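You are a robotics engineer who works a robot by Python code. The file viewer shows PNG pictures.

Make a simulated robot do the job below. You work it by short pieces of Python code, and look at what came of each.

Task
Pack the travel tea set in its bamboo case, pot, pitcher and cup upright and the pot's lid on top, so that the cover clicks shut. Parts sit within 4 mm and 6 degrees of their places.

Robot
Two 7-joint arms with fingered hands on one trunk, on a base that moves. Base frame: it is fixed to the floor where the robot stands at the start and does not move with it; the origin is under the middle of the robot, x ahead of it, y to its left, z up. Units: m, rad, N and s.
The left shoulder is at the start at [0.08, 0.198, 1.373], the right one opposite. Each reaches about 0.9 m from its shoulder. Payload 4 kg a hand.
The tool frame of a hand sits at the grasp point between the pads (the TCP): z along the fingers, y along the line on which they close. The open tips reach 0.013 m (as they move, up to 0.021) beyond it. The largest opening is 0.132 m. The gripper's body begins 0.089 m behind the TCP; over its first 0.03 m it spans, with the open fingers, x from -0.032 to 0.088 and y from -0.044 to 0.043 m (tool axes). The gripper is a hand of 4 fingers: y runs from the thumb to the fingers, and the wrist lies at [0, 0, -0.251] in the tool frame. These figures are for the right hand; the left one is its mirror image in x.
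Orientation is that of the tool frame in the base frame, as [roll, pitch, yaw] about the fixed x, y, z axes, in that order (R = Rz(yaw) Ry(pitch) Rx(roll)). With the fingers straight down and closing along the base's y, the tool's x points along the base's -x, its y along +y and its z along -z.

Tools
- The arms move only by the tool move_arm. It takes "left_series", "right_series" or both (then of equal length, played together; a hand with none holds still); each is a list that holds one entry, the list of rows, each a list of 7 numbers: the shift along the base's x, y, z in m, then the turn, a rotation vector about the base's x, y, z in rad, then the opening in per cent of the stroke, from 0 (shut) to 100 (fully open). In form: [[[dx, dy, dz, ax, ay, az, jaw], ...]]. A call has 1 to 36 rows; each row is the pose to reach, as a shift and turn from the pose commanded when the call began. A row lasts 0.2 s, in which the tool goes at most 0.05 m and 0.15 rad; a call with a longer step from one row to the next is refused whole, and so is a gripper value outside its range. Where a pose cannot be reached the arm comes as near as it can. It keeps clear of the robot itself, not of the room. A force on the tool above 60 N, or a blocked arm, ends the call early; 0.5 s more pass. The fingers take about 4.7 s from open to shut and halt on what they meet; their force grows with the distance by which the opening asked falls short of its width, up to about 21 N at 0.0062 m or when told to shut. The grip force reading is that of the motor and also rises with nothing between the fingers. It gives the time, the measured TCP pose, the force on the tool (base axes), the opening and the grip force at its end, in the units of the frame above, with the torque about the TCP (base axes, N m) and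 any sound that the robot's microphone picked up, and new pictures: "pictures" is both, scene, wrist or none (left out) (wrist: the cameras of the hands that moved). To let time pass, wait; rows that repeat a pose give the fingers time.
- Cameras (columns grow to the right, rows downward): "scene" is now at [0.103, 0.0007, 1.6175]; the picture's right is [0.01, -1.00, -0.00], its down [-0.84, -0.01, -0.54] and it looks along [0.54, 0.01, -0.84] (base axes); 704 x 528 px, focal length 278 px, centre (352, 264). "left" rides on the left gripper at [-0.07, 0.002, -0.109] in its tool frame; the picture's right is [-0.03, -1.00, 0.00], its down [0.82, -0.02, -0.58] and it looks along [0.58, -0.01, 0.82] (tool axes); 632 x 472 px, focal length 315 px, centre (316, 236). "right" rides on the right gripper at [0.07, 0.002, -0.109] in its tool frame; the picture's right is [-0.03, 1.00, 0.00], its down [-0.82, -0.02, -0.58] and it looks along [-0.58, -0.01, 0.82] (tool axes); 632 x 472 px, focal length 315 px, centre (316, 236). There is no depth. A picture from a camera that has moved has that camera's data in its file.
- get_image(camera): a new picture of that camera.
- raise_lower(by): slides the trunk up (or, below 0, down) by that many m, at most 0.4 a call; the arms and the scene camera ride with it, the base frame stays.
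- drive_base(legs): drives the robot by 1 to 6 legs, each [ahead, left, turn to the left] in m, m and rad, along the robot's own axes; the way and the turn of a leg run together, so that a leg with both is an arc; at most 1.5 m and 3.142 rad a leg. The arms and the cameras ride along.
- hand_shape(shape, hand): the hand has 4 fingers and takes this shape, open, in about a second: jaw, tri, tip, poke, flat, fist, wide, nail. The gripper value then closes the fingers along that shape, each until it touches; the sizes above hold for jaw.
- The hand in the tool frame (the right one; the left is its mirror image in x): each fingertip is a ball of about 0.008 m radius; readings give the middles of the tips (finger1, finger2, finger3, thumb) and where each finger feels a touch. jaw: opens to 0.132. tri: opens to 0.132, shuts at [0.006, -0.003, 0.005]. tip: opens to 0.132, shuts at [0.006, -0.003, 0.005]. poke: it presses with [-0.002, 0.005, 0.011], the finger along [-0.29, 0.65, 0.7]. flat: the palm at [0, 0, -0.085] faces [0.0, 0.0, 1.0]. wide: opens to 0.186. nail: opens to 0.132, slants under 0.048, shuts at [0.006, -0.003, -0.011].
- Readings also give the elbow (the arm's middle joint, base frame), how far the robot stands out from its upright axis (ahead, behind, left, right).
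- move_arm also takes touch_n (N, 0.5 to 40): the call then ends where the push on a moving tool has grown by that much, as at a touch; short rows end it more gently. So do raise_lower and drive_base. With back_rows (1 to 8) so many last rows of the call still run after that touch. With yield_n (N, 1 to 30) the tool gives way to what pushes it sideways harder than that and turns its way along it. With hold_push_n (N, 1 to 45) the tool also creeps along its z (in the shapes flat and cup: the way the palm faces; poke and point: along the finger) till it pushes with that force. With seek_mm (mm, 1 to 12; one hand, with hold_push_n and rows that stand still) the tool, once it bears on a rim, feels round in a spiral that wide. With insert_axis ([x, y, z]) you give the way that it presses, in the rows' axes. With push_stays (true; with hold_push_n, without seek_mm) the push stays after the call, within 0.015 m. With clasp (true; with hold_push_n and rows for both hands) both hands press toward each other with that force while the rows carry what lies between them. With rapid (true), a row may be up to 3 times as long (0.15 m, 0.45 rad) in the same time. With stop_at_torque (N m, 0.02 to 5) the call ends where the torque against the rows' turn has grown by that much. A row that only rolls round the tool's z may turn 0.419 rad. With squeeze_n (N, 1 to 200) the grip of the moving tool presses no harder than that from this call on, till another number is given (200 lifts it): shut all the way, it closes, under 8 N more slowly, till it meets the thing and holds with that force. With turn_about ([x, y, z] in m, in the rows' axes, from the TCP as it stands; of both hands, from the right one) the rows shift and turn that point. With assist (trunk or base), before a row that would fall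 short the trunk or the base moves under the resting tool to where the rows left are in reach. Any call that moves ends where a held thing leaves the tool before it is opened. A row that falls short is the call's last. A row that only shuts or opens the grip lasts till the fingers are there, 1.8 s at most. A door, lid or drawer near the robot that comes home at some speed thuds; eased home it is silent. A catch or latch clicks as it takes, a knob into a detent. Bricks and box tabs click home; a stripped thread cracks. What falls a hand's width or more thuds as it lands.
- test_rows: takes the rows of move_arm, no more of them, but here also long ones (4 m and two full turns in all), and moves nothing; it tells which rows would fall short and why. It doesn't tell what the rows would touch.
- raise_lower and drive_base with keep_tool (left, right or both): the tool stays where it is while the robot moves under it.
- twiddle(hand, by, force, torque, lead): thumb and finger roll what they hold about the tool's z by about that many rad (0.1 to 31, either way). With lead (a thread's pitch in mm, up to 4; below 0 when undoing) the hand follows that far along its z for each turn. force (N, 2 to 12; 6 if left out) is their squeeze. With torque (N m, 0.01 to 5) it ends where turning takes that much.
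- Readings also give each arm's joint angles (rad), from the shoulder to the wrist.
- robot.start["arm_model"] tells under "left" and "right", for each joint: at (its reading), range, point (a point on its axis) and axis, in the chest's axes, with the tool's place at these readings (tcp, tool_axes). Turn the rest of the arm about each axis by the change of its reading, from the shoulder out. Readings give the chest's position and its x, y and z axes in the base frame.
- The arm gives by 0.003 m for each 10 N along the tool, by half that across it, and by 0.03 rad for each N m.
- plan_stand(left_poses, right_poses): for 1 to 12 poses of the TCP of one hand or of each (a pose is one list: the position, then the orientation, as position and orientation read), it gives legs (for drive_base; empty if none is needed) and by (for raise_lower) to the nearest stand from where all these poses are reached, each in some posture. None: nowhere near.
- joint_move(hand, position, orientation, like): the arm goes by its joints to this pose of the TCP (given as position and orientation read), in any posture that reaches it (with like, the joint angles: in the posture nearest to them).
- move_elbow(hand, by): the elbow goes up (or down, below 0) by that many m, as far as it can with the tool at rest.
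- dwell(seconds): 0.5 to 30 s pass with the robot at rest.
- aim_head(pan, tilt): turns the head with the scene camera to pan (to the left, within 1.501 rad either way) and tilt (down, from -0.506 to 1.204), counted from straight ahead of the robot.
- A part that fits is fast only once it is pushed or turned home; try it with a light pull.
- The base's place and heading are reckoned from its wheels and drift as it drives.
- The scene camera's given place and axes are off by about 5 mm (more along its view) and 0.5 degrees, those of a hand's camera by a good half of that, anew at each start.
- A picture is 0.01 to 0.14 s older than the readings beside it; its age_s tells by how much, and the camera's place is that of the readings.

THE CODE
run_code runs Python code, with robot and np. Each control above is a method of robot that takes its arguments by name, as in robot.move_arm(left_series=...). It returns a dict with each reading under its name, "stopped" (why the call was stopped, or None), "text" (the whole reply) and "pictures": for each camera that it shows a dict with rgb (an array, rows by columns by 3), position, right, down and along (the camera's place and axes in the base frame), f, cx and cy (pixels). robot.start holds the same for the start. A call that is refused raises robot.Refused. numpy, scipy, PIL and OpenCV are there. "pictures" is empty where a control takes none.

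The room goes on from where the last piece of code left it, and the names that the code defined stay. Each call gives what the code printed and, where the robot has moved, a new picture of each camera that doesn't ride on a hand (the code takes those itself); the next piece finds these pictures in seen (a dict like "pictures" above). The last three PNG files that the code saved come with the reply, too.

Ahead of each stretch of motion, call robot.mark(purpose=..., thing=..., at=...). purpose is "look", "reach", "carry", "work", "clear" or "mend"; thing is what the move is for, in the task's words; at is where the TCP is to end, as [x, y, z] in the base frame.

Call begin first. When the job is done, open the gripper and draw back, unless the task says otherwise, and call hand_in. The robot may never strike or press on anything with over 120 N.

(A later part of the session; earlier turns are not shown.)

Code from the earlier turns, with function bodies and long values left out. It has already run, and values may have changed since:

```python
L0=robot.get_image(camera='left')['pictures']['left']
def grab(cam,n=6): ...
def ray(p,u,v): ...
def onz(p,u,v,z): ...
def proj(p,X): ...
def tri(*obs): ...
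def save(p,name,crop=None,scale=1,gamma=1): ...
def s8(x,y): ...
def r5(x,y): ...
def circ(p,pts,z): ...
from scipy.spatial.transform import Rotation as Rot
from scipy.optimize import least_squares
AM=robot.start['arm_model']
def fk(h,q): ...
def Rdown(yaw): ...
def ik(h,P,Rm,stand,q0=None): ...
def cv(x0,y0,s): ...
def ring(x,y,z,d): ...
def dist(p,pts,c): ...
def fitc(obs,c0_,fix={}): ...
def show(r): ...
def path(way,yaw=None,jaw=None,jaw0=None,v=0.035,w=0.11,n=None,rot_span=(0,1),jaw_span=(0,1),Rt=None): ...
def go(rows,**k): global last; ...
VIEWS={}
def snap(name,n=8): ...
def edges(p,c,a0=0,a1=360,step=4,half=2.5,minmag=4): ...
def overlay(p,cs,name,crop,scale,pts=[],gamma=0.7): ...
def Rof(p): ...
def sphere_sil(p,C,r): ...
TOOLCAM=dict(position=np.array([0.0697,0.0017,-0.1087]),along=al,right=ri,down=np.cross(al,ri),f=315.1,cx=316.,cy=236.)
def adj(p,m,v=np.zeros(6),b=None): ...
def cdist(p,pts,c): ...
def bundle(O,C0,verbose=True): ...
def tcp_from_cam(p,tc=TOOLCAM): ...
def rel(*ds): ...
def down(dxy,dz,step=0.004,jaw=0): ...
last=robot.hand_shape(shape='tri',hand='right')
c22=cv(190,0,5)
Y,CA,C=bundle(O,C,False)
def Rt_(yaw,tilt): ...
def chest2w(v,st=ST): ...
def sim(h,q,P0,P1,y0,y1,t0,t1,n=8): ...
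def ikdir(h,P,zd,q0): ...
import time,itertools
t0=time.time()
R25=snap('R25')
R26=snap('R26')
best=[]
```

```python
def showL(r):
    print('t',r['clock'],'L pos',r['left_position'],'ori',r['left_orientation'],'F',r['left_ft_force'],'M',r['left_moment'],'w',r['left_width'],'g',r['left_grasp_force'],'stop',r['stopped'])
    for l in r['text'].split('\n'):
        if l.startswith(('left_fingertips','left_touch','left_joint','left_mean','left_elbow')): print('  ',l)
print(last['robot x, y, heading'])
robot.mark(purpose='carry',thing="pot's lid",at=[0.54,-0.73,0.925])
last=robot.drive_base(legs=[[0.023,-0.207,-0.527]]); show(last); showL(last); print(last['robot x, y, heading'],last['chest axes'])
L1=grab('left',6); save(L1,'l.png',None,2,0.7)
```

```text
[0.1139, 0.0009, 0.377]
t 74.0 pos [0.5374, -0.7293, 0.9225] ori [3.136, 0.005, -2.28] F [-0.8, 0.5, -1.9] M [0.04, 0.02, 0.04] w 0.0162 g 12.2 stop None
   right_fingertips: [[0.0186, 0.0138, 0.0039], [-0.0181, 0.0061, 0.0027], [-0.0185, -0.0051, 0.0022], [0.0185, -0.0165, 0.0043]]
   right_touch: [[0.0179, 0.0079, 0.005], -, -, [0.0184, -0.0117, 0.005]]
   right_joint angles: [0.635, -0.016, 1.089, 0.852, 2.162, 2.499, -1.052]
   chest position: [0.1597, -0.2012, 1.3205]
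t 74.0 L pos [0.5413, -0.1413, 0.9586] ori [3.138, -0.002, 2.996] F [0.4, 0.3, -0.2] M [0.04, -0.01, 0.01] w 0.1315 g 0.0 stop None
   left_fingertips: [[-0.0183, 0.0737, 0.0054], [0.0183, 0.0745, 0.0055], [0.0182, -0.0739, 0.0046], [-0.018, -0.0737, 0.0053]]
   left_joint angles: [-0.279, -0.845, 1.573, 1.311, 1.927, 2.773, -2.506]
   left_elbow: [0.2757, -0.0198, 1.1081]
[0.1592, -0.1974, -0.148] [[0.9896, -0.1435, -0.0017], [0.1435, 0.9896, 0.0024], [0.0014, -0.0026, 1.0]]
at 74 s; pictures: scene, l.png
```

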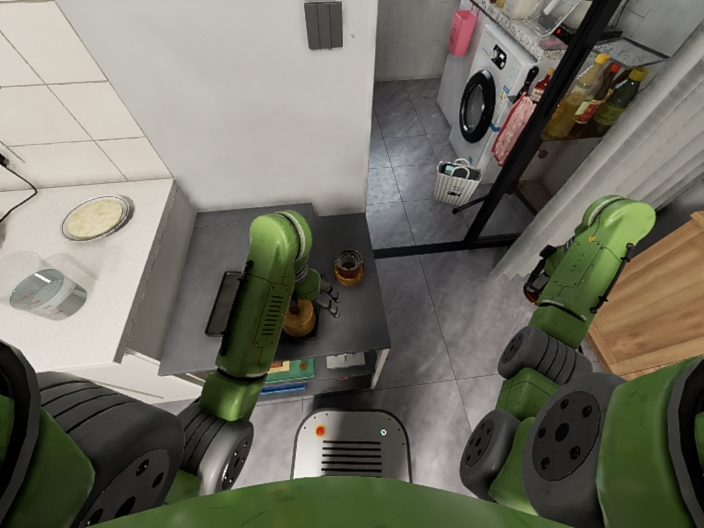

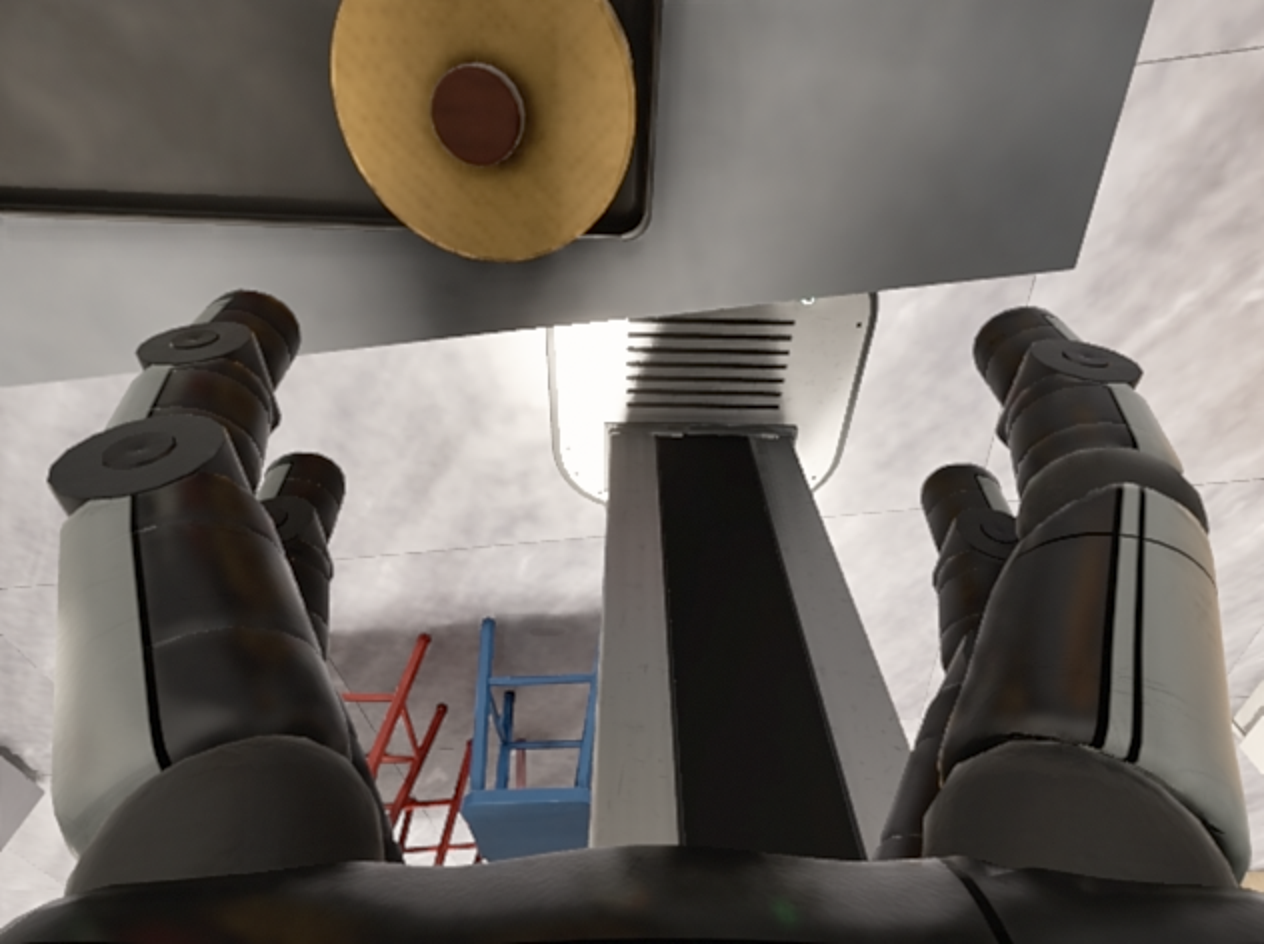

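```python
ST=(0.1597,-0.2012,-0.144,1.3205); Rb=Rot.from_euler('z',ST[2]).as_matrix()
a_=np.radians(31); n=Rb@np.array([0.03,np.sin(a_),np.cos(a_)]); n/=np.linalg.norm(n)
fw=Rb@[1,0,0]; fw=fw-n*(fw@n); fw/=np.linalg.norm(fw)
LIDC=chest2w([0.535,-0.06,-0.228])+0.02*n
def frame(x,z): return np.c_[x,np.cross(z,x),z]
qr0=np.array(last['right_joint angles']); ql0=np.array(last['left_joint angles'])
RL=frame(-fw,-n); PL=LIDC+0.045*n
ql1,e=ik('left',PL,RL,ST,[-0.2,0.23,1.39,0.59,2.62,2.68,-2.6]); print('left',ql1.round(2),e)
OPT={}
for sg in (1,-1):
    RR=frame(sg*fw,n); PR=LIDC-RR@[0.018,-0.0015,0.02]
    for q7 in (-2,0,2):
        q,e=ik('right',PR,RR,ST,[-0.01,0.6,-0.08,0.55,-1.7,2.62,q7])
        if e<1e-3: OPT[sg]=(q,PR,RR)
        print(sg,q.round(2),round(e,4))
for sg,(q1,PR,RR) in OPT.items():
    print('sg',sg)
    for u in np.linspace(0,1,9):
        p,R,pts=fk('right',qr0+(q1-qr0)*u); print('  ',chest2w(p).round(2),'g in tool',(R.T@[0,0,-1]).round(2),'wrist',chest2w(pts[5]).round(2),'left tcp',chest2w(fk('left',ql0+(ql1-ql0)*u)[0]).round(2))
```

```text
left [-0.21  0.27  1.37  0.57  2.51  2.8  -2.28] 4.84498488726593e-07
1 [-0.02  0.4  -0.03  0.82 -1.45  2.36 -2.67] 0.0
1 [-0.02  0.44 -0.12  0.88 -1.44  2.35 -2.66] 0.0
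1 [-0.04  0.33  0.54  0.06 -1.89  2.83  2.97] 0.0203
-1 [-0.01  0.65  0.05  0.26 -1.89  2.83 -0.05] 0.0
-1 [-0.01  0.66 -0.1   0.46 -1.72  2.66  0.15] 0.0
-1 [-0.01  0.7  -0.19  0.52 -1.7   2.64  0.17] 0.0
sg 1
   [ 0.53 -0.73  0.92] g in tool [ 0. -0.  1.] wrist [ 0.53 -0.73  1.18] left tcp [ 0.54 -0.14  0.96]
   [ 0.48 -0.77  0.91] g in tool [-0.4  -0.17  0.9 ] wrist [ 0.57 -0.71  1.13] left tcp [ 0.56 -0.17  0.97]
   [ 0.44 -0.8   0.94] g in tool [-0.67 -0.41  0.62] wrist [ 0.6  -0.68  1.09] left tcp [ 0.59 -0.19  0.98]
   [ 0.43 -0.81  1.  ] g in tool [-0.75 -0.63  0.2 ] wrist [ 0.62 -0.65  1.05] left tcp [ 0.61 -0.22  1.  ]
   [ 0.46 -0.79  1.08] g in tool [-0.64 -0.72 -0.27] wrist [ 0.64 -0.62  1.01] left tcp [ 0.63 -0.24  1.02]
   [ 0.52 -0.72  1.14] g in tool [-0.41 -0.62 -0.67] wrist [ 0.65 -0.58  0.97] left tcp [ 0.65 -0.26  1.05]
   [ 0.6  -0.61  1.17] g in tool [-0.16 -0.32 -0.93] wrist [ 0.65 -0.54  0.94] left tcp [ 0.66 -0.28  1.08]
   [ 0.65 -0.48  1.16] g in tool [-0.01  0.1  -1.  ] wrist [ 0.65 -0.5   0.91] left tcp [ 0.68 -0.29  1.11]
   [ 0.66 -0.34  1.09] g in tool [ 0.03  0.52 -0.86] wrist [ 0.64 -0.46  0.88] left tcp [ 0.69 -0.31  1.15]
sg -1
   [ 0.53 -0.73  0.92] g in tool [ 0. -0.  1.] wrist [ 0.53 -0.73  1.18] left tcp [ 0.54 -0.14  0.96]
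   [ 0.48 -0.77  0.91] g in tool [-0.44 -0.04  0.9 ] wrist [ 0.57 -0.72  1.13] left tcp [ 0.56 -0.17  0.97]
   [ 0.44 -0.8   0.94] g in tool [-0.79  0.12  0.6 ] wrist [ 0.61 -0.69  1.09] left tcp [ 0.59 -0.19  0.98]
   [ 0.44 -0.81  1.  ] g in tool [-0.91  0.37  0.16] wrist [ 0.64 -0.66  1.05] left tcp [ 0.61 -0.22  1.  ]
   [ 0.48 -0.79  1.08] g in tool [-0.77  0.56 -0.31] wrist [ 0.66 -0.63  1.01] left tcp [ 0.63 -0.24  1.02]
   [ 0.55 -0.72  1.15] g in tool [-0.45  0.55 -0.7 ] wrist [ 0.67 -0.59  0.97] left tcp [ 0.65 -0.26  1.05]
   [ 0.63 -0.62  1.17] g in tool [-0.13  0.29 -0.95] wrist [ 0.68 -0.55  0.93] left tcp [ 0.66 -0.28  1.08]
   [ 0.69 -0.48  1.15] g in tool [ 0.04 -0.11 -0.99] wrist [ 0.68 -0.51  0.9 ] left tcp [ 0.68 -0.29  1.11]
   [ 0.7  -0.35  1.09] g in tool [-0.03 -0.52 -0.86] wrist [ 0.67 -0.47  0.88] left tcp [ 0.69 -0.31  1.15]
at 74 s; pictures: none, as the robot has not moved
```

```python
qr1=np.array([-0.01,0.66,-0.1,0.46,-1.72,2.66,0.15]); _,PR,RR=OPT[-1]; qr1,e=ik('right',PR,RR,ST,qr1)
def jrows(h,q0,q1,us,jaws,Pend,Rend):
    p0=np.array(last[h+'_position']); Rc=Rot.from_euler('xyz',last[h+'_orientation'])
    pa,Ra,_=fk(h,q0); dp=p0-chest2w(pa); dr=(Rc*Rot.from_matrix(Rb@Ra).inv()).as_rotvec()
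    rows=[]; prev=np.zeros(3)
    for u,j in zip(us,jaws):
        p,R,_=fk(h,q0+(q1-q0)*u); P=chest2w(p)+dp*(1-u); Rw=Rot.from_rotvec(dr*(1-u))*Rot.from_matrix(Rb@R)
        rv=(Rw*Rc.inv()).as_rotvec(); a=np.linalg.norm(rv)
        if a>1e-6:
            alt=rv*(1-2*np.pi/a)
            if np.linalg.norm(alt-prev)<np.linalg.norm(rv-prev): rv=alt
        prev=rv; rows.append([float(v) for v in np.r_[P-p0,rv,j]])
    return rows
def trap(n,k=3):
    v=np.ones(n)
    for i in range(k): v[i]=v[-1-i]=(i+1)/(k+1)
    return np.cumsum(v)/v.sum()
def steps(rows):
    A=np.vstack([np.zeros(7),rows]); Rr=Rot.from_rotvec(A[:,3:6])
    return np.linalg.norm(np.diff(A[:,:3],axis=0),axis=1).max().round(3),(Rr[1:]*Rr[:-1].inv()).magnitude().max().round(3),np.linalg.norm(np.diff(A[:,3:6],axis=0),axis=1).max().round(3)
N=36
rr=jrows('right',qr0,qr1,trap(N),[0]*N,PR,RR)
tt=np.clip(np.arange(1,N+1)/28,0,1); ul=3*tt**2-2*tt**3
rl=jrows('left',ql0,ql1,ul,100-30*tt,PL,RL)
print(steps(rr),steps(rl))
print(robot.test_rows(right_series=[rr],left_series=[rl])['text'])
rr2=rr[1::2]+[rr[-1]]*4; rl2=rl[1::2]+[list(np.array(rl[-1])+np.r_[-n*0.01*i,0,0,0,0]) for i in range(1,5)]
print(robot.test_rows(right_series=[rr2],left_series=[[[float(v) for v in r_] for r_ in rl2]])['text'])
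```

```text
(np.float64(0.037), np.float64(0.154), np.float64(0.24)) (np.float64(0.016), np.float64(0.029), np.float64(0.029))
every row is in reach
left fingertips at the last pose, as now bent (base frame): [[0.712, -0.248, 1.106], [0.677, -0.242, 1.107], [0.659, -0.368, 1.184], [0.694, -0.373, 1.183]]
right fingertips at the last pose, as now bent (base frame): [[0.679, -0.352, 1.103], [0.715, -0.352, 1.097], [0.716, -0.342, 1.091], [0.682, -0.327, 1.088]]
every row is in reach
left fingertips at the last pose, as now bent (base frame): [[0.708, -0.268, 1.072], [0.673, -0.263, 1.073], [0.655, -0.388, 1.15], [0.69, -0.394, 1.149]]
right fingertips at the last pose, as now bent (base frame): [[0.679, -0.352, 1.103], [0.715, -0.352, 1.097], [0.716, -0.342, 1.091], [0.682, -0.327, 1.088]]
at 74 s; pictures: scene
```

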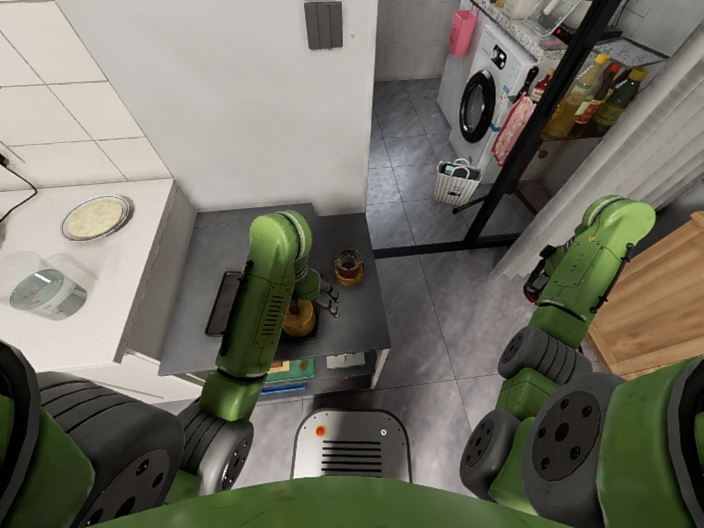

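```python
N=30; U1=0.72
rr=jrows('right',qr0,qr1,U1*trap(N),[0]*N,PR,RR)
tt=np.arange(1,N+1)/N; ul=0.9*trap(N,5)
rl=jrows('left',ql0,ql1,ul,100-27*tt,PL,RL)
print(steps(rr),steps(rl))
robot.mark(purpose='carry',thing="pot's lid",at=PR.tolist())
last=robot.move_arm(right_series=[rr],left_series=[rl]); show(last); showL(last); print(last['right_elbow'])
R27=snap('R27'); save(R27,'r.png',(190,0,440,260),5,gamma=0.7)
```

```text
(np.float64(0.029), np.float64(0.125), np.float64(0.147)) (np.float64(0.012), np.float64(0.021), np.float64(0.021))
t 81.1 pos [0.6159, -0.6466, 1.1706] ori [-0.385, -0.2, 2.025] F [0.2, -0.4, -1.6] M [0.0, -0.03, -0.02] w 0.0162 g 12.0 stop None
   right_fingertips: [[0.0186, 0.0138, 0.0039], [-0.0181, 0.0061, 0.0027], [-0.0185, -0.0051, 0.0022], [0.0185, -0.0165, 0.0043]]
   right_touch: [[0.019, 0.0083, 0.0041], -, -, [0.0182, -0.0107, 0.0049]]
   right_joint angles: [0.18, 0.419, 0.405, 0.428, -0.679, 2.674, -0.22]
   left joints allow a turn about the tool's z of: [0.873, -5.236]
   right joints allow a turn about the tool's z of: [3.316, -2.793]
   chest position: [0.1612, -0.2004, 1.3158]
t 81.1 L pos [0.6774, -0.2954, 1.1187] ori [-2.651, -0.024, 2.994] F [0.5, 0.1, -0.2] M [0.02, -0.02, 0.02] w 0.0958 g 0.2 stop None
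   left_fingertips: [[-0.0183, 0.0575, 0.0041], [0.0176, 0.0562, 0.0046], [0.0188, -0.0568, 0.0048], [-0.0173, -0.0559, 0.0051]]
   left_joint angles: [-0.216, 0.161, 1.421, 0.628, 2.436, 2.819, -2.311]
   left_elbow: [0.4469, -0.0816, 1.1877]
[0.4131, -0.4743, 1.0754]
at 81 s; pictures: scene, r.png
```

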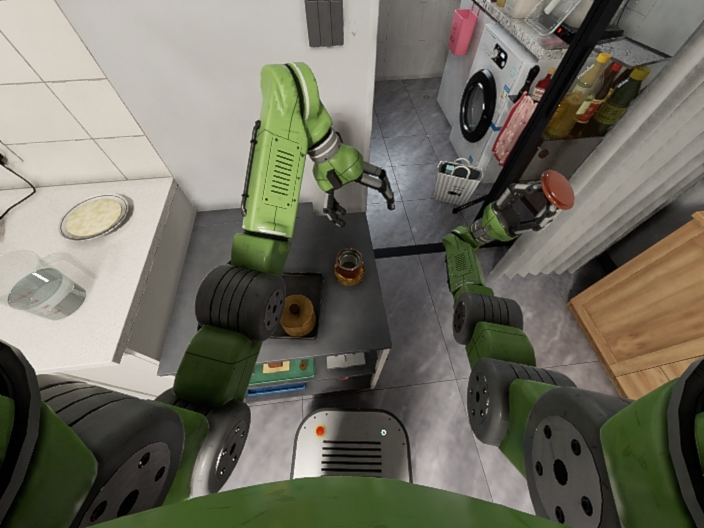

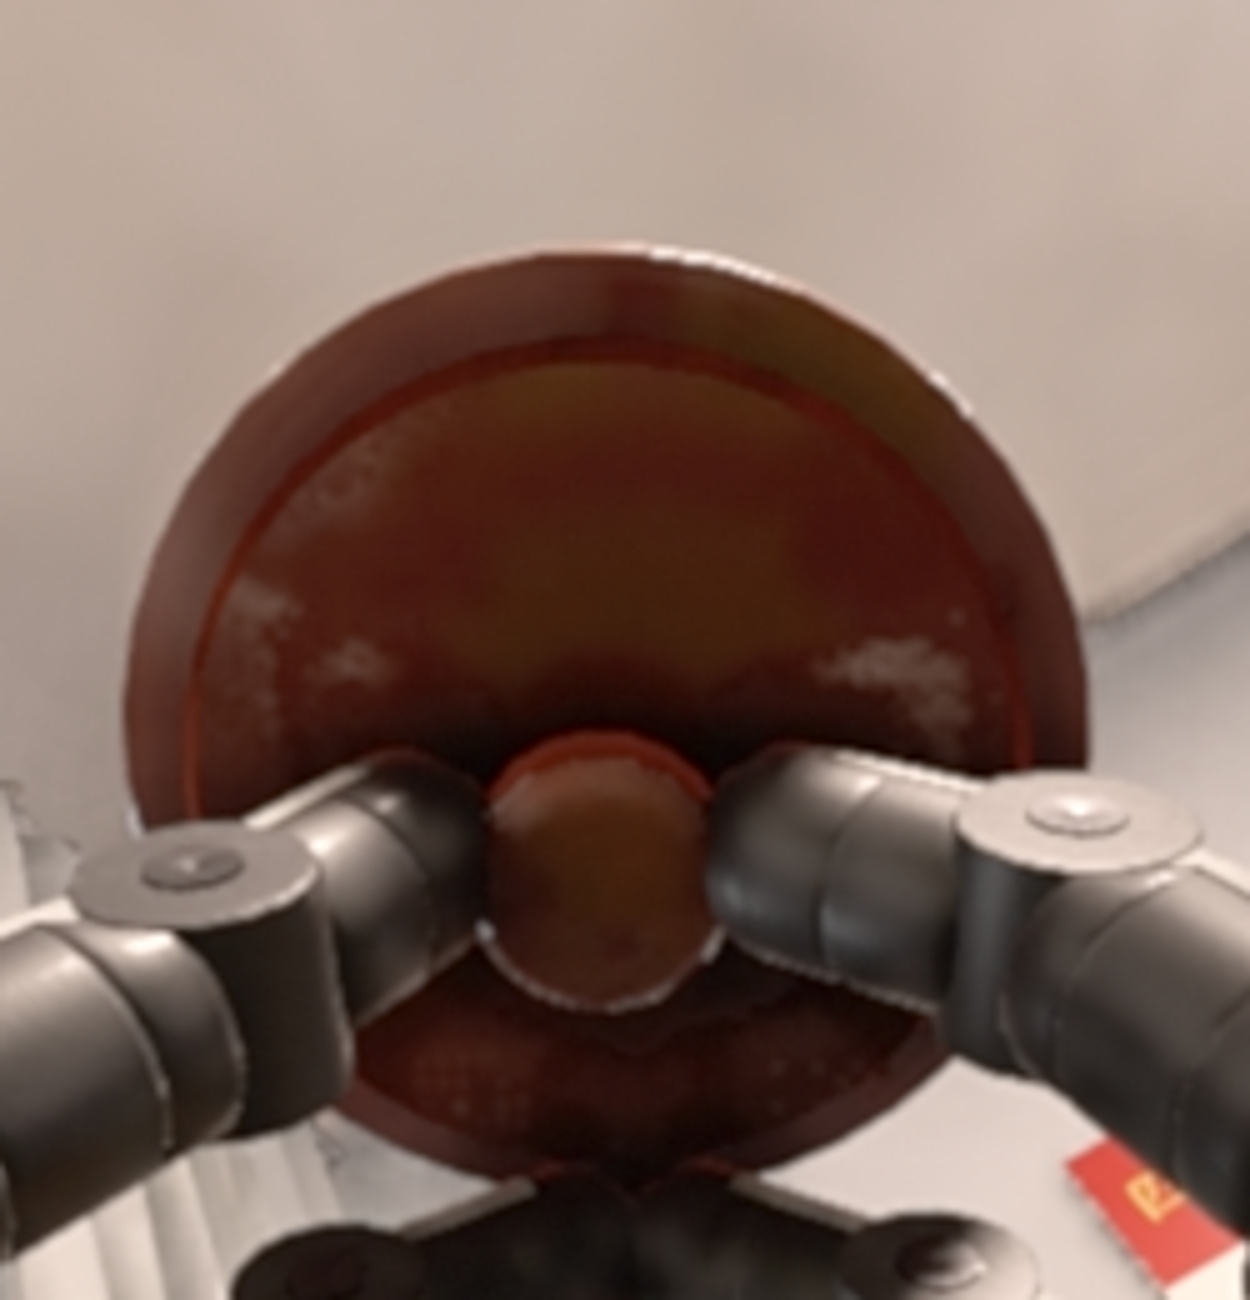

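```python
qr0=np.array(last['right_joint angles']); ql0=np.array(last['left_joint angles'])
N=14
rr=jrows('right',qr0,qr1,trap(N),[0]*N,PR,RR)
tt=np.clip(np.arange(1,N+1)/7,0,1); rl=jrows('left',ql0,ql1,3*tt**2-2*tt**3,73-3*tt,PL,RL)
print(steps(rr),steps(rl)); tr=robot.test_rows(right_series=[rr],left_series=[rl])['text']; print(tr)
assert tr.startswith('every')
last=robot.move_arm(right_series=[rr],left_series=[rl]); show(last); showL(last)
def snapL(name,n=8):
    p=grab('left',n); p['tcp']=np.array(last['left_position']); p['rpy']=np.array(last['left_orientation']); p['tips']=np.array(last['left_fingertips']); VIEWS[name]=p; return p
R28=snap('R28'); L2=snapL('L2'); save(R28,'r.png',None,2,gamma=0.7); save(L2,'l.png',None,2,gamma=0.7)
```

```text
(np.float64(0.031), np.float64(0.129), np.float64(0.129)) (np.float64(0.007), np.float64(0.011), np.float64(0.011))
every row is in reach
left fingertips at the last pose, as now bent (base frame): [[0.711, -0.264, 1.113], [0.675, -0.258, 1.114], [0.661, -0.355, 1.173], [0.697, -0.36, 1.171]]
right fingertips at the last pose, as now bent (base frame): [[0.677, -0.351, 1.104], [0.713, -0.351, 1.098], [0.714, -0.341, 1.091], [0.68, -0.326, 1.089]]
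t 84.4 pos [0.6954, -0.3442, 1.0933] ori [0.539, -0.028, 2.984] F [-0.7, -0.9, -1.2] M [-0.02, -0.02, 0.03] w 0.0163 g 12.1 stop None
   right_fingertips: [[0.0186, 0.0138, 0.0039], [-0.0181, 0.0061, 0.0027], [-0.0185, -0.0051, 0.0022], [0.0185, -0.016, 0.005]]
   right_touch: [[0.0183, 0.0079, 0.0041], -, -, [0.0175, -0.0109, 0.0053]]
   right_joint angles: [-0.002, 0.529, 0.099, 0.435, -1.653, 2.594, 0.237]
   left joints allow a turn about the tool's z of: [0.873, -5.236]
   right joints allow a turn about the tool's z of: [2.967, -3.316]
   chest position: [0.1619, -0.199, 1.3184]
t 84.4 L pos [0.6879, -0.3062, 1.1464] ori [-2.597, -0.022, 2.984] F [0.8, 0.7, -0.2] M [0.0, 0.02, 0.0] w 0.0924 g 0.2 stop None
   left_fingertips: [[-0.0179, 0.0541, 0.0045], [0.0183, 0.0548, 0.0053], [0.0177, -0.0544, 0.0051], [-0.0182, -0.0548, 0.0051]]
   left_joint angles: [-0.209, 0.271, 1.363, 0.604, 2.489, 2.833, -2.293]
   left_elbow: [0.4634, -0.087, 1.2058]
at 84 s; pictures: scene, r.png, l.png
```

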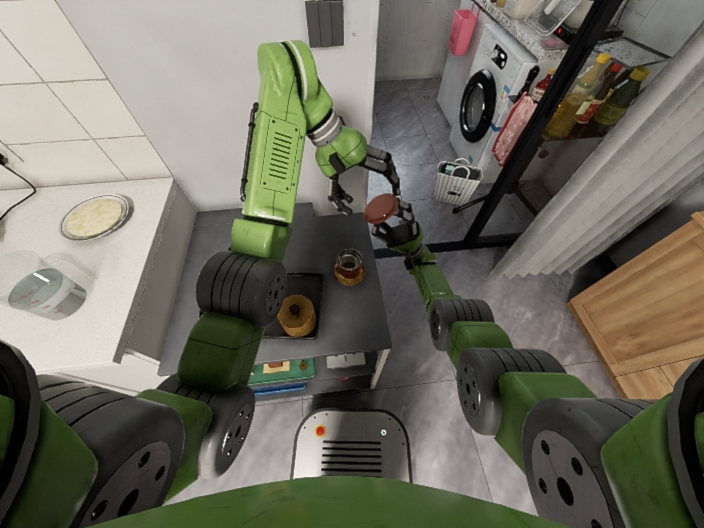

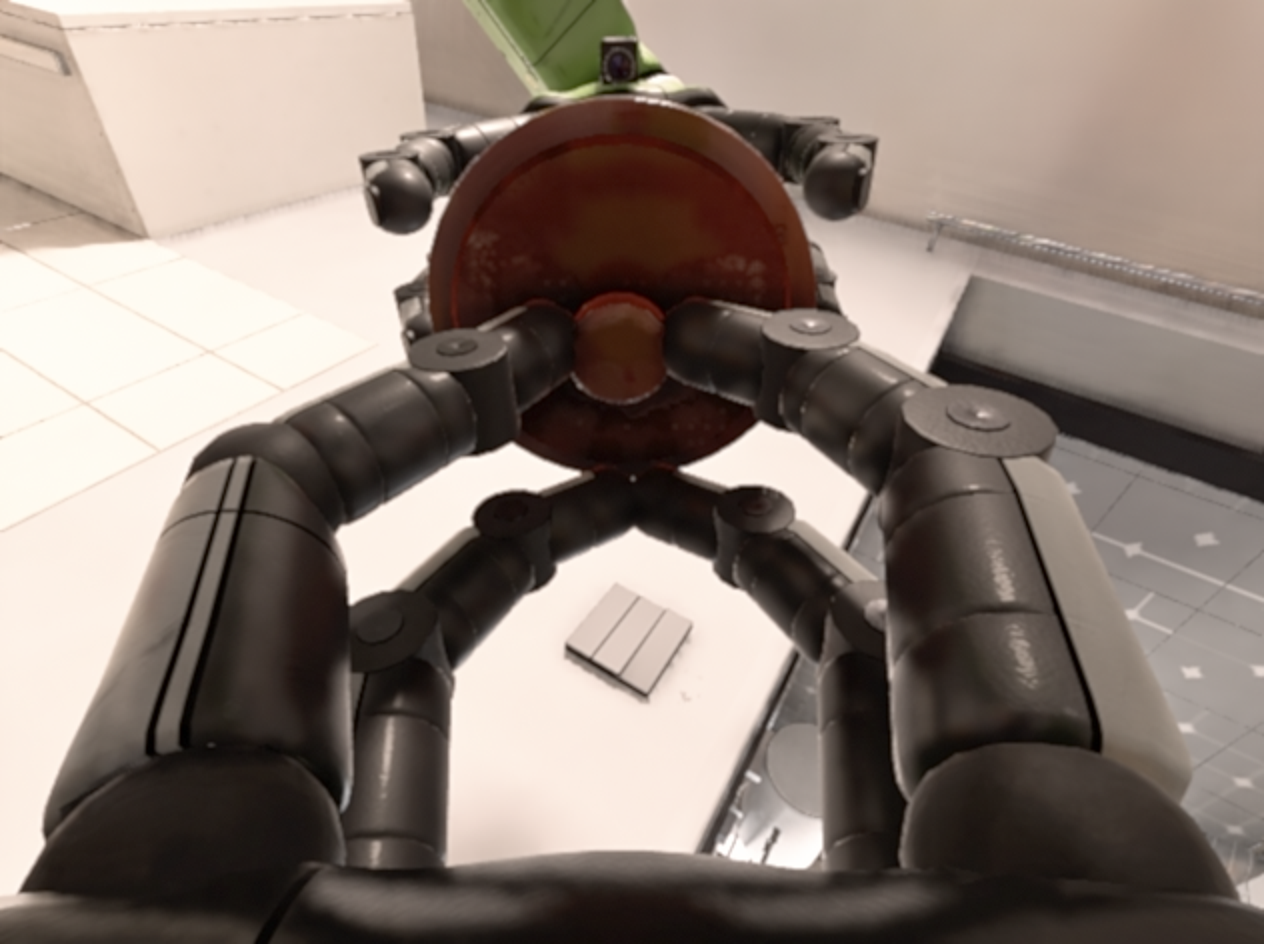

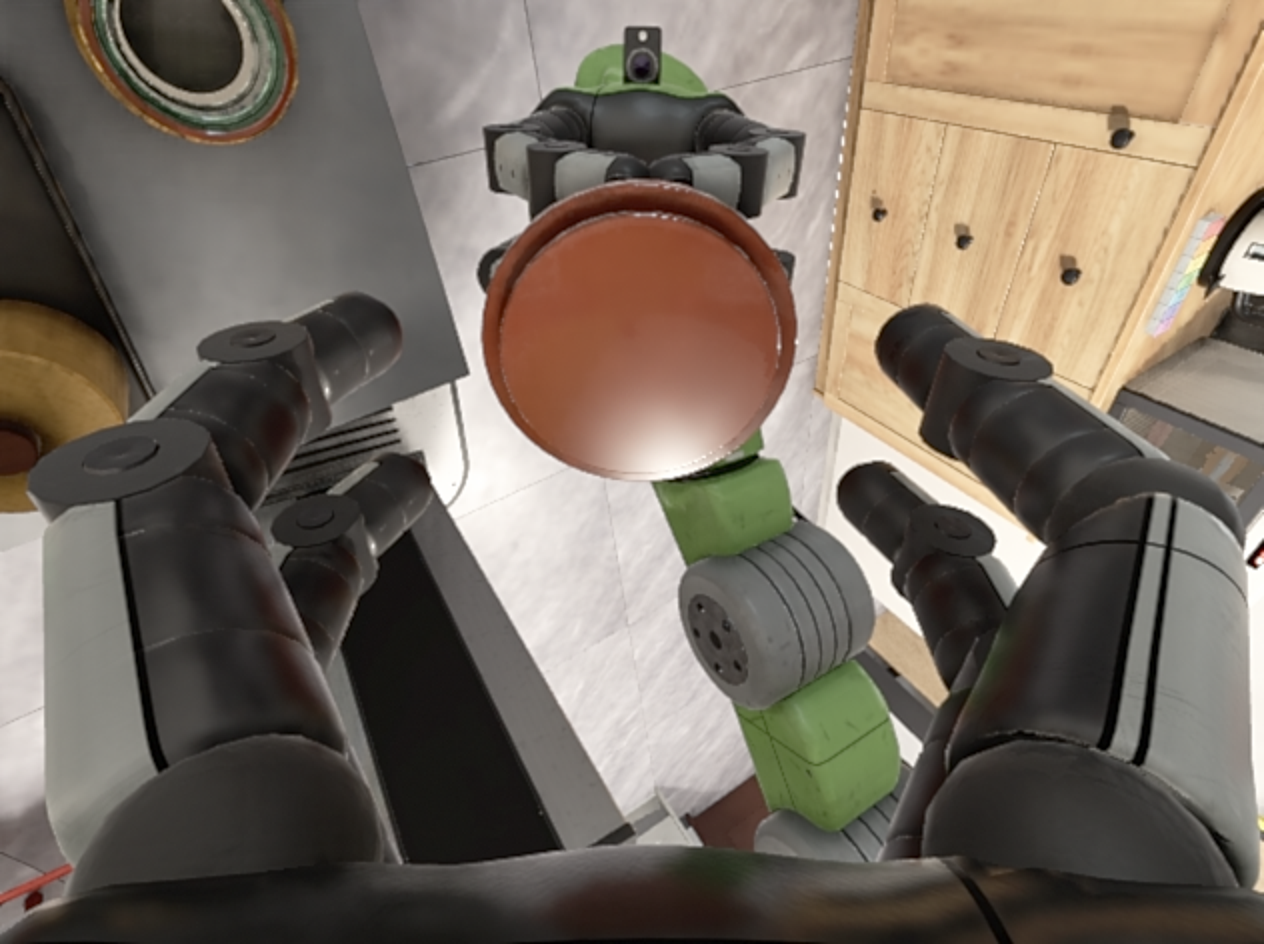

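```python
def toolview(p,h=None):
    Rm=Rof(p); return Rm.T@(p['position']-p['tcp']),Rm.T@p['right'],Rm.T@p['along']
L0['tcp']=np.array(robot.start['left_position']);L0['rpy']=np.array(robot.start['left_orientation'])
L1['tcp']=np.array([0.5413, -0.1413, 0.9586]);L1['rpy']=np.array([3.138, -0.002, 2.996])
tv=np.array([toolview(p) for p in (L0,L1,L2)]); print(tv.round(4))
m=tv.mean(0); al=m[2]/np.linalg.norm(m[2]); ri=m[1]-al*(al@m[1]); ri/=np.linalg.norm(ri)
LCAM=dict(position=np.array([-0.0697,0.0017,-0.1087]),along=al,right=ri,down=np.cross(al,ri),f=315.1,cx=316.,cy=236.)
q=dict(LCAM,rgb=L2['rgb'])
overlay(q,[sphere_sil(q,np.array([sx*.018,sy*.0543,.005]),0.008)[::3] for sx in (1,-1) for sy in (1,-1)],'a.png',(130,130,500,280),4,gamma=0.6)
save(L2,'b.png',(230,80,410,250),6.5,0.7); save(R28,'c.png',(170,10,450,250),4.5,0.6)
print('left tcp in right tool',Rof(R28).T@(L2['tcp']-R28['tcp']), Rot.from_matrix(Rof(R28).T@Rof(L2)).as_euler('xyz'))
```

```text
[[[-6.870e-02  1.900e-03 -1.091e-01]
  [-2.780e-02 -9.996e-01  9.000e-04]
  [ 5.773e-01 -1.530e-02  8.164e-01]]

 [[-7.000e-02  3.700e-03 -1.090e-01]
  [-2.660e-02 -9.996e-01  5.000e-04]
  [ 5.759e-01 -1.500e-02  8.174e-01]]

 [[-6.860e-02  3.000e-04 -1.080e-01]
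  [-2.590e-02 -9.996e-01 -4.000e-04]
  [ 5.785e-01 -1.520e-02  8.156e-01]]]
left tcp in right tool [ 0.01485219 -0.0041459   0.06389119] [-3.13600793e+00  5.14932619e-03 -3.07969538e-03]
at 84 s; pictures: a.png, b.png, c.png
```

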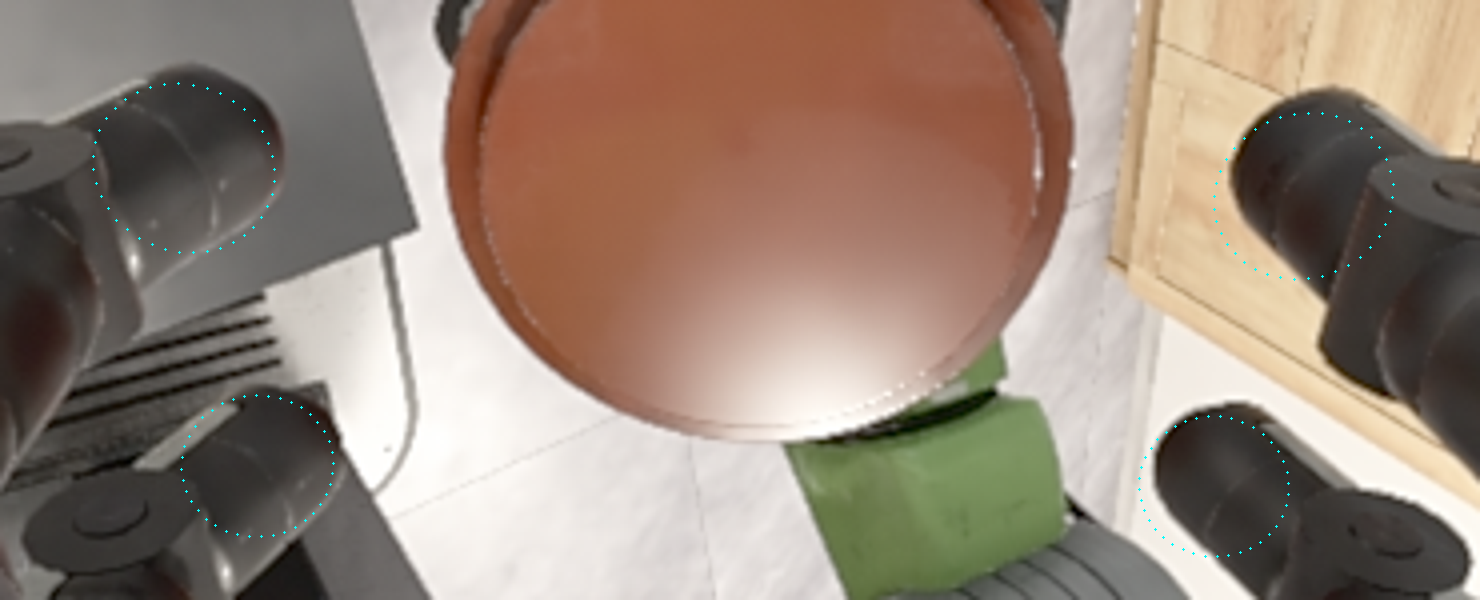

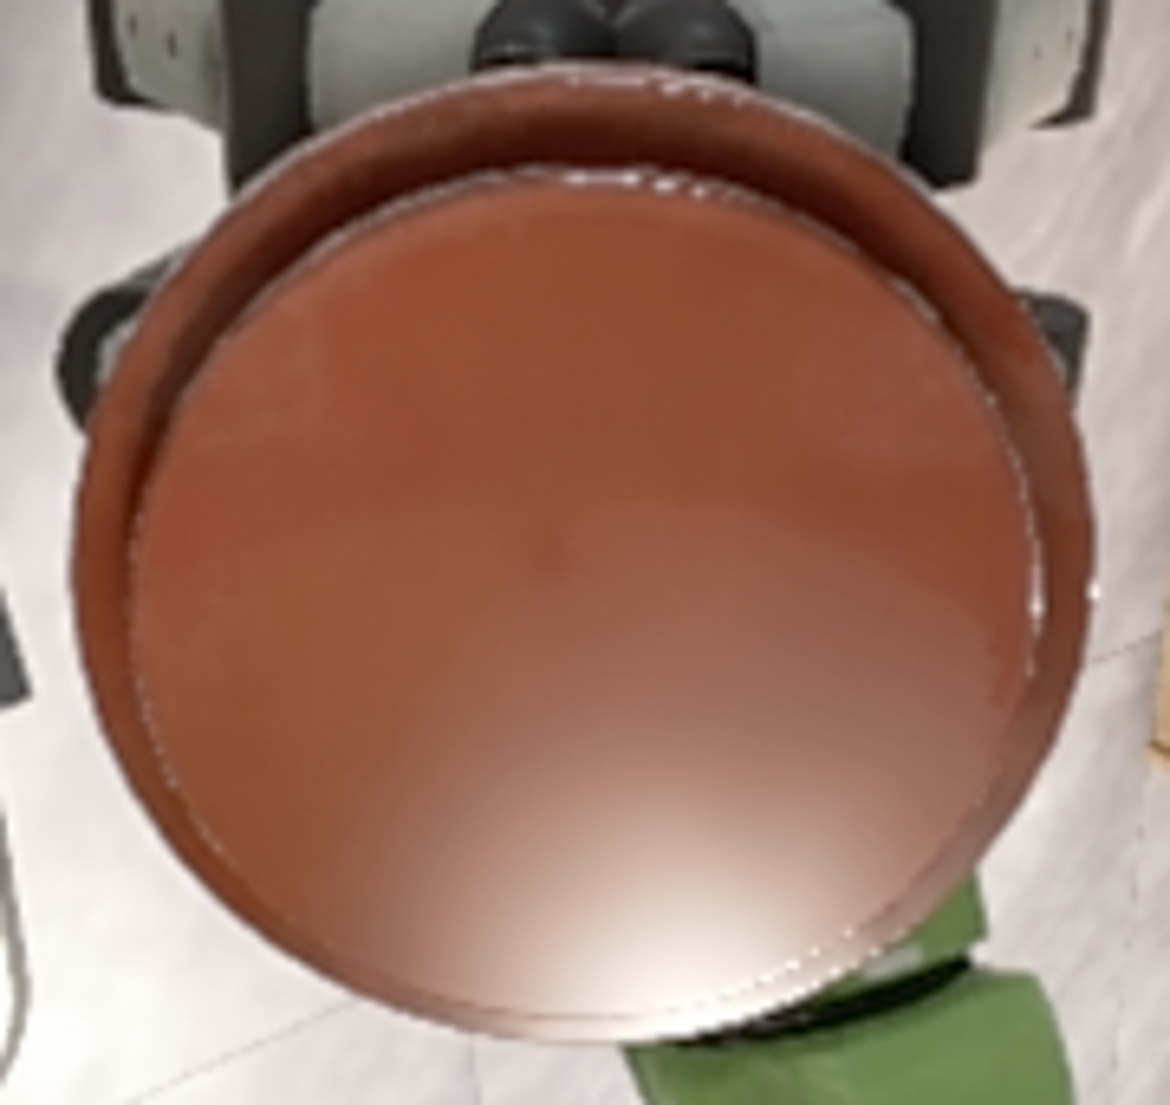

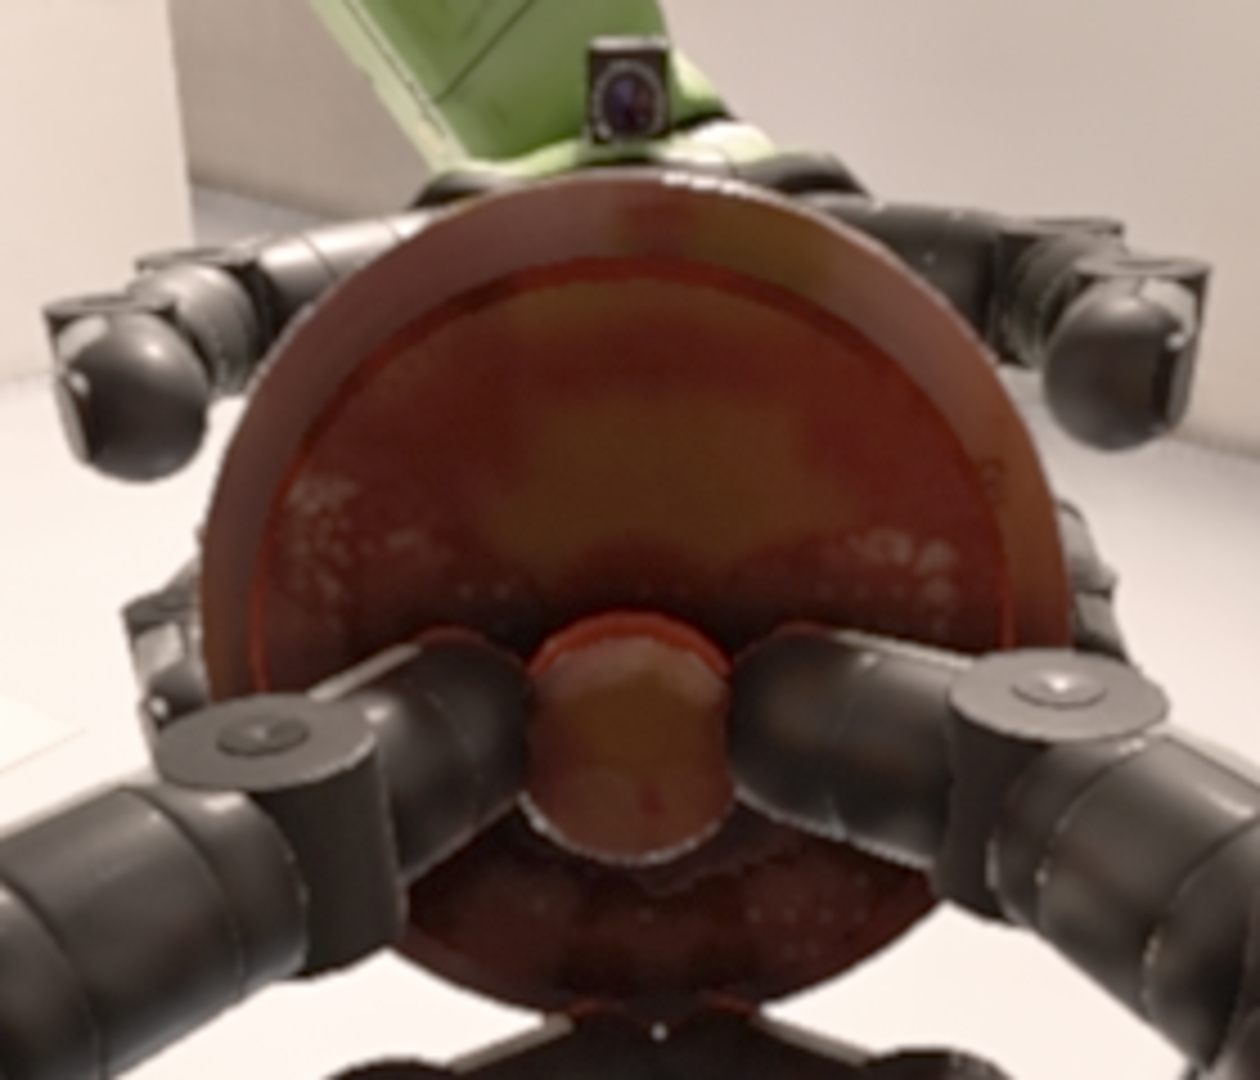

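```python
RC=adj(TOOLCAM,Y[:6])
pairs=[((182,356),(1088,357),.0265),((268,535),(996,533),-.0095),((1078,338),(196,340),.0265),((995,518),(277,517),-.0095),((1140,448),(138,450),.028),
((272,356),(999,355),.0265),((314,530),(948,526),-.0095),((1015,334),(252,338),.0265),((957,520),(316,517),-.0095),((1155,446),(120,455),.028)]
X3=[];UL=[]
for a,b,x in pairs:
    o,d=ray(RC,a[0]/2,a[1]/2); X=o+d*(x-o[0])/d[0]; X3.append(X*[-1,1,1]); UL.append(np.array(b)/2)
X3=np.array(X3);UL=np.array(UL)
ca=cv(130,130,4)
LT=[([-.018,.0543,.005],ca([(192,64),(285,150),(258,92)])),([.018,.0543,.005],ca([(272,386),(342,450),(322,405)])),([-.018,-.0543,.005],ca([(1325,87),(1230,180),(1258,115)])),([.018,-.0543,.005],ca([(1228,402),(1154,470),(1175,422)]))]
sg=np.r_[[.003]*3,[.005]*3]
def f(x):
    c=adj(LCAM,x*sg); r=[x,((proj(c,X3)-UL)/1.5).ravel()]
    for t_,pts in LT:
        for u,v in pts:
            o,d=ray(c,u,v); r.append([(np.linalg.norm(np.cross(np.array(t_)-o,d))-0.008)/0.0007])
    return np.concatenate(r)
s=least_squares(f,np.zeros(6),loss='soft_l1'); YL=s.x*sg; LC=adj(LCAM,YL); print(YL.round(4),(proj(LC,X3)-UL).round(1).tolist())
def fit3(cam,obs,c0_):
    # obs: list of (points, diameter, offset along the axis); returns centre and tilt in the camera's frame of reference
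    def f(x):
        Rm=Rot.from_rotvec([x[3],x[4],0]).as_matrix(); q=dict(cam); q['position']=Rm.T@(cam['position']-x[:3])
        for k in ('right','down','along'): q[k]=Rm.T@cam[k]
        return np.concatenate([cdist(q,pts,[0,0,o,d]) for pts,d,o in obs])
    s=least_squares(f,np.r_[c0_,0,0],x_scale=[.001]*3+[.01]*2); return s.x.round(4),np.sqrt(np.mean(s.fun**2)).round(2)
cb=cv(230,80,6.5); cc=cv(170,10,4.5)
fl=cb([(71,560),(110,365),(235,192),(590,60),(950,188),(1070,392),(1098,550),(975,872),(800,1000),(590,1043),(350,998),(180,850)])
pl=cb([(128,590),(270,280),(590,168),(900,280),(1045,585),(900,895),(590,1020),(230,870)])
print('L flange',fit3(LC,[(fl,.082,0)],[0,0,.04]),fitc([(LC,fl)],[0,0,.04,.082],{3:.082}))
c=fitc([(LC,fl)],[0,0,.04,.082],{3:.082})[0]
print('L plug',fitc([(LC,pl)],[0,0,.035,.07],{0:c[0],1:c[1]}))
fr=cc([(200,600),(250,385),(410,225),(630,168),(850,222),(1000,370),(1072,600),(940,910),(830,980),(480,995),(395,948)])
dr=cc([(265,640),(370,380),(630,278),(890,375),(1003,620)]); kr=cc([(525,810),(570,848),(635,866),(700,845),(630,638)])
print('R flange',fit3(RC,[(fr,.082,0)],[.018,0,.02]),fitc([(RC,fr)],[.018,0,.02,.082],{3:.082}))
print('R all',fit3(RC,[(fr,.082,0),(dr,.0676,-.0034),(kr,.0203,-.018)],[.018,0,.02]))
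print('R22 all',fit3(RC,[(c22([(140,710),(250,410),(420,277),(635,232),(880,293),(1040,450),(1128,700),(900,1130),(440,1162)]),.082,0),(c22([(222,750),(330,480),(635,363),(930,470),(1048,730)]),.0676,-.0034),(c22([(510,945),(635,1022),(755,955),(635,768)]),.0203,-.018)],[.018,0,.02]))
for u,v in cc([(134,405),(1117,375)]): print('left tip seen by right', onz(RC,u,v,0.059).round(4))
```

```text
[-0.0008  0.001   0.001  -0.0043 -0.0016  0.0001] [[-0.8, -1.1], [1.8, -0.3], [-0.9, -0.0], [-0.1, 0.3], [-0.3, 1.1], [-1.2, 0.1], [2.9, 0.8], [2.4, -1.2], [-0.7, 1.3], [1.2, -2.4]]
L flange (array([ 0.0013, -0.0013,  0.0444, -0.0091,  0.0742]), np.float64(0.55)) (array([ 0.001 , -0.0011,  0.0423,  0.082 ]), 0.99)
L plug (array([ 0.001 , -0.0011,  0.0378,  0.0709]), 0.42)
R flange (array([ 0.0171, -0.0018,  0.0213, -0.0266, -0.0212]), np.float64(0.37)) (array([ 0.0171, -0.0016,  0.0208,  0.082 ]), 0.56)
R all (array([ 0.0171, -0.0017,  0.0199, -0.0192,  0.0171]), np.float64(0.64))
R22 all (array([ 0.0174,  0.0007,  0.0174, -0.0048,  0.0077]), np.float64(0.77))
left tip seen by right [ 0.0344 -0.0569  0.059 ]
left tip seen by right [0.0343 0.0514 0.059 ]
at 84 s; pictures: none, as the robot has not moved
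```

```python
def smooth(n): t=np.arange(1,n+1)/n; return 3*t*t-2*t**3
def goL(rows,**k):
    global last
    last=robot.move_arm(left_series=[[[float(v) for v in r_] for r_ in rows]],**k); showL(last)
    for l in last['text'].split('\n'):
        if not l.startswith(('left','right','clock','trunk','robot x','stands','chest','head pan','at ')): print('  ',l)
    return last
Rl=Rof(L2); d=Rl@[0.0012,-0.0012,0.0377]; rv=Rl@[-0.012,0,0]
robot.mark(purpose='reach',thing="pot's lid",at=(L2['tcp']+d).tolist())
goL([np.r_[d*u,rv*u,70-7*u] for u in smooth(6)]); show(last)
R29=snap('R29'); L3=snapL('L3'); save(R29,'r.png',(140,10,480,270),4,gamma=0.6); save(L3,'l.png',(150,100,490,340),4,gamma=0.7)
print('left tcp in right tool',Rof(R29).T@(L3['tcp']-R29['tcp']), Rot.from_matrix(Rof(R29).T@Rof(L3)).as_euler('xyz'))
```

```text
t 85.8 L pos [0.6814, -0.3277, 1.1153] ori [-2.607, -0.025, 2.982] F [0.7, 1.5, 0.8] M [0.01, 0.01, 0.03] w 0.0833 g 0.0 stop None
   left_fingertips: [[-0.0178, 0.0494, 0.0049], [0.0186, 0.0485, 0.0053], [0.0182, -0.0503, 0.0054], [-0.019, -0.0503, 0.0057]]
   left_joint angles: [-0.257, 0.244, 1.241, 0.738, 2.552, 2.737, -2.183]
   left_elbow: [0.4602, -0.0963, 1.1786]
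t 85.8 pos [0.6955, -0.3447, 1.0934] ori [0.541, -0.028, 2.984] F [0.8, -0.1, -1.3] M [-0.04, -0.03, 0.03] w 0.0163 g 12.1 stop None
   right_fingertips: [[0.0186, 0.0138, 0.0039], [-0.0181, 0.0061, 0.0027], [-0.0185, -0.0051, 0.0022], [0.0185, -0.016, 0.005]]
   right_touch: [[0.0184, 0.008, 0.0042], -, -, [0.0176, -0.0112, 0.0058]]
   right_joint angles: [-0.002, 0.529, 0.099, 0.436, -1.655, 2.595, 0.236]
   left joints allow a turn about the tool's z of: [0.873, -5.236]
   chest position: [0.162, -0.1993, 1.3184]
left tcp in right tool [ 0.01719989 -0.00146017  0.02587377] [ 3.13512980e+00  1.54186678e-03 -3.25881020e-03]
at 86 s; pictures: scene, r.png, l.png
```

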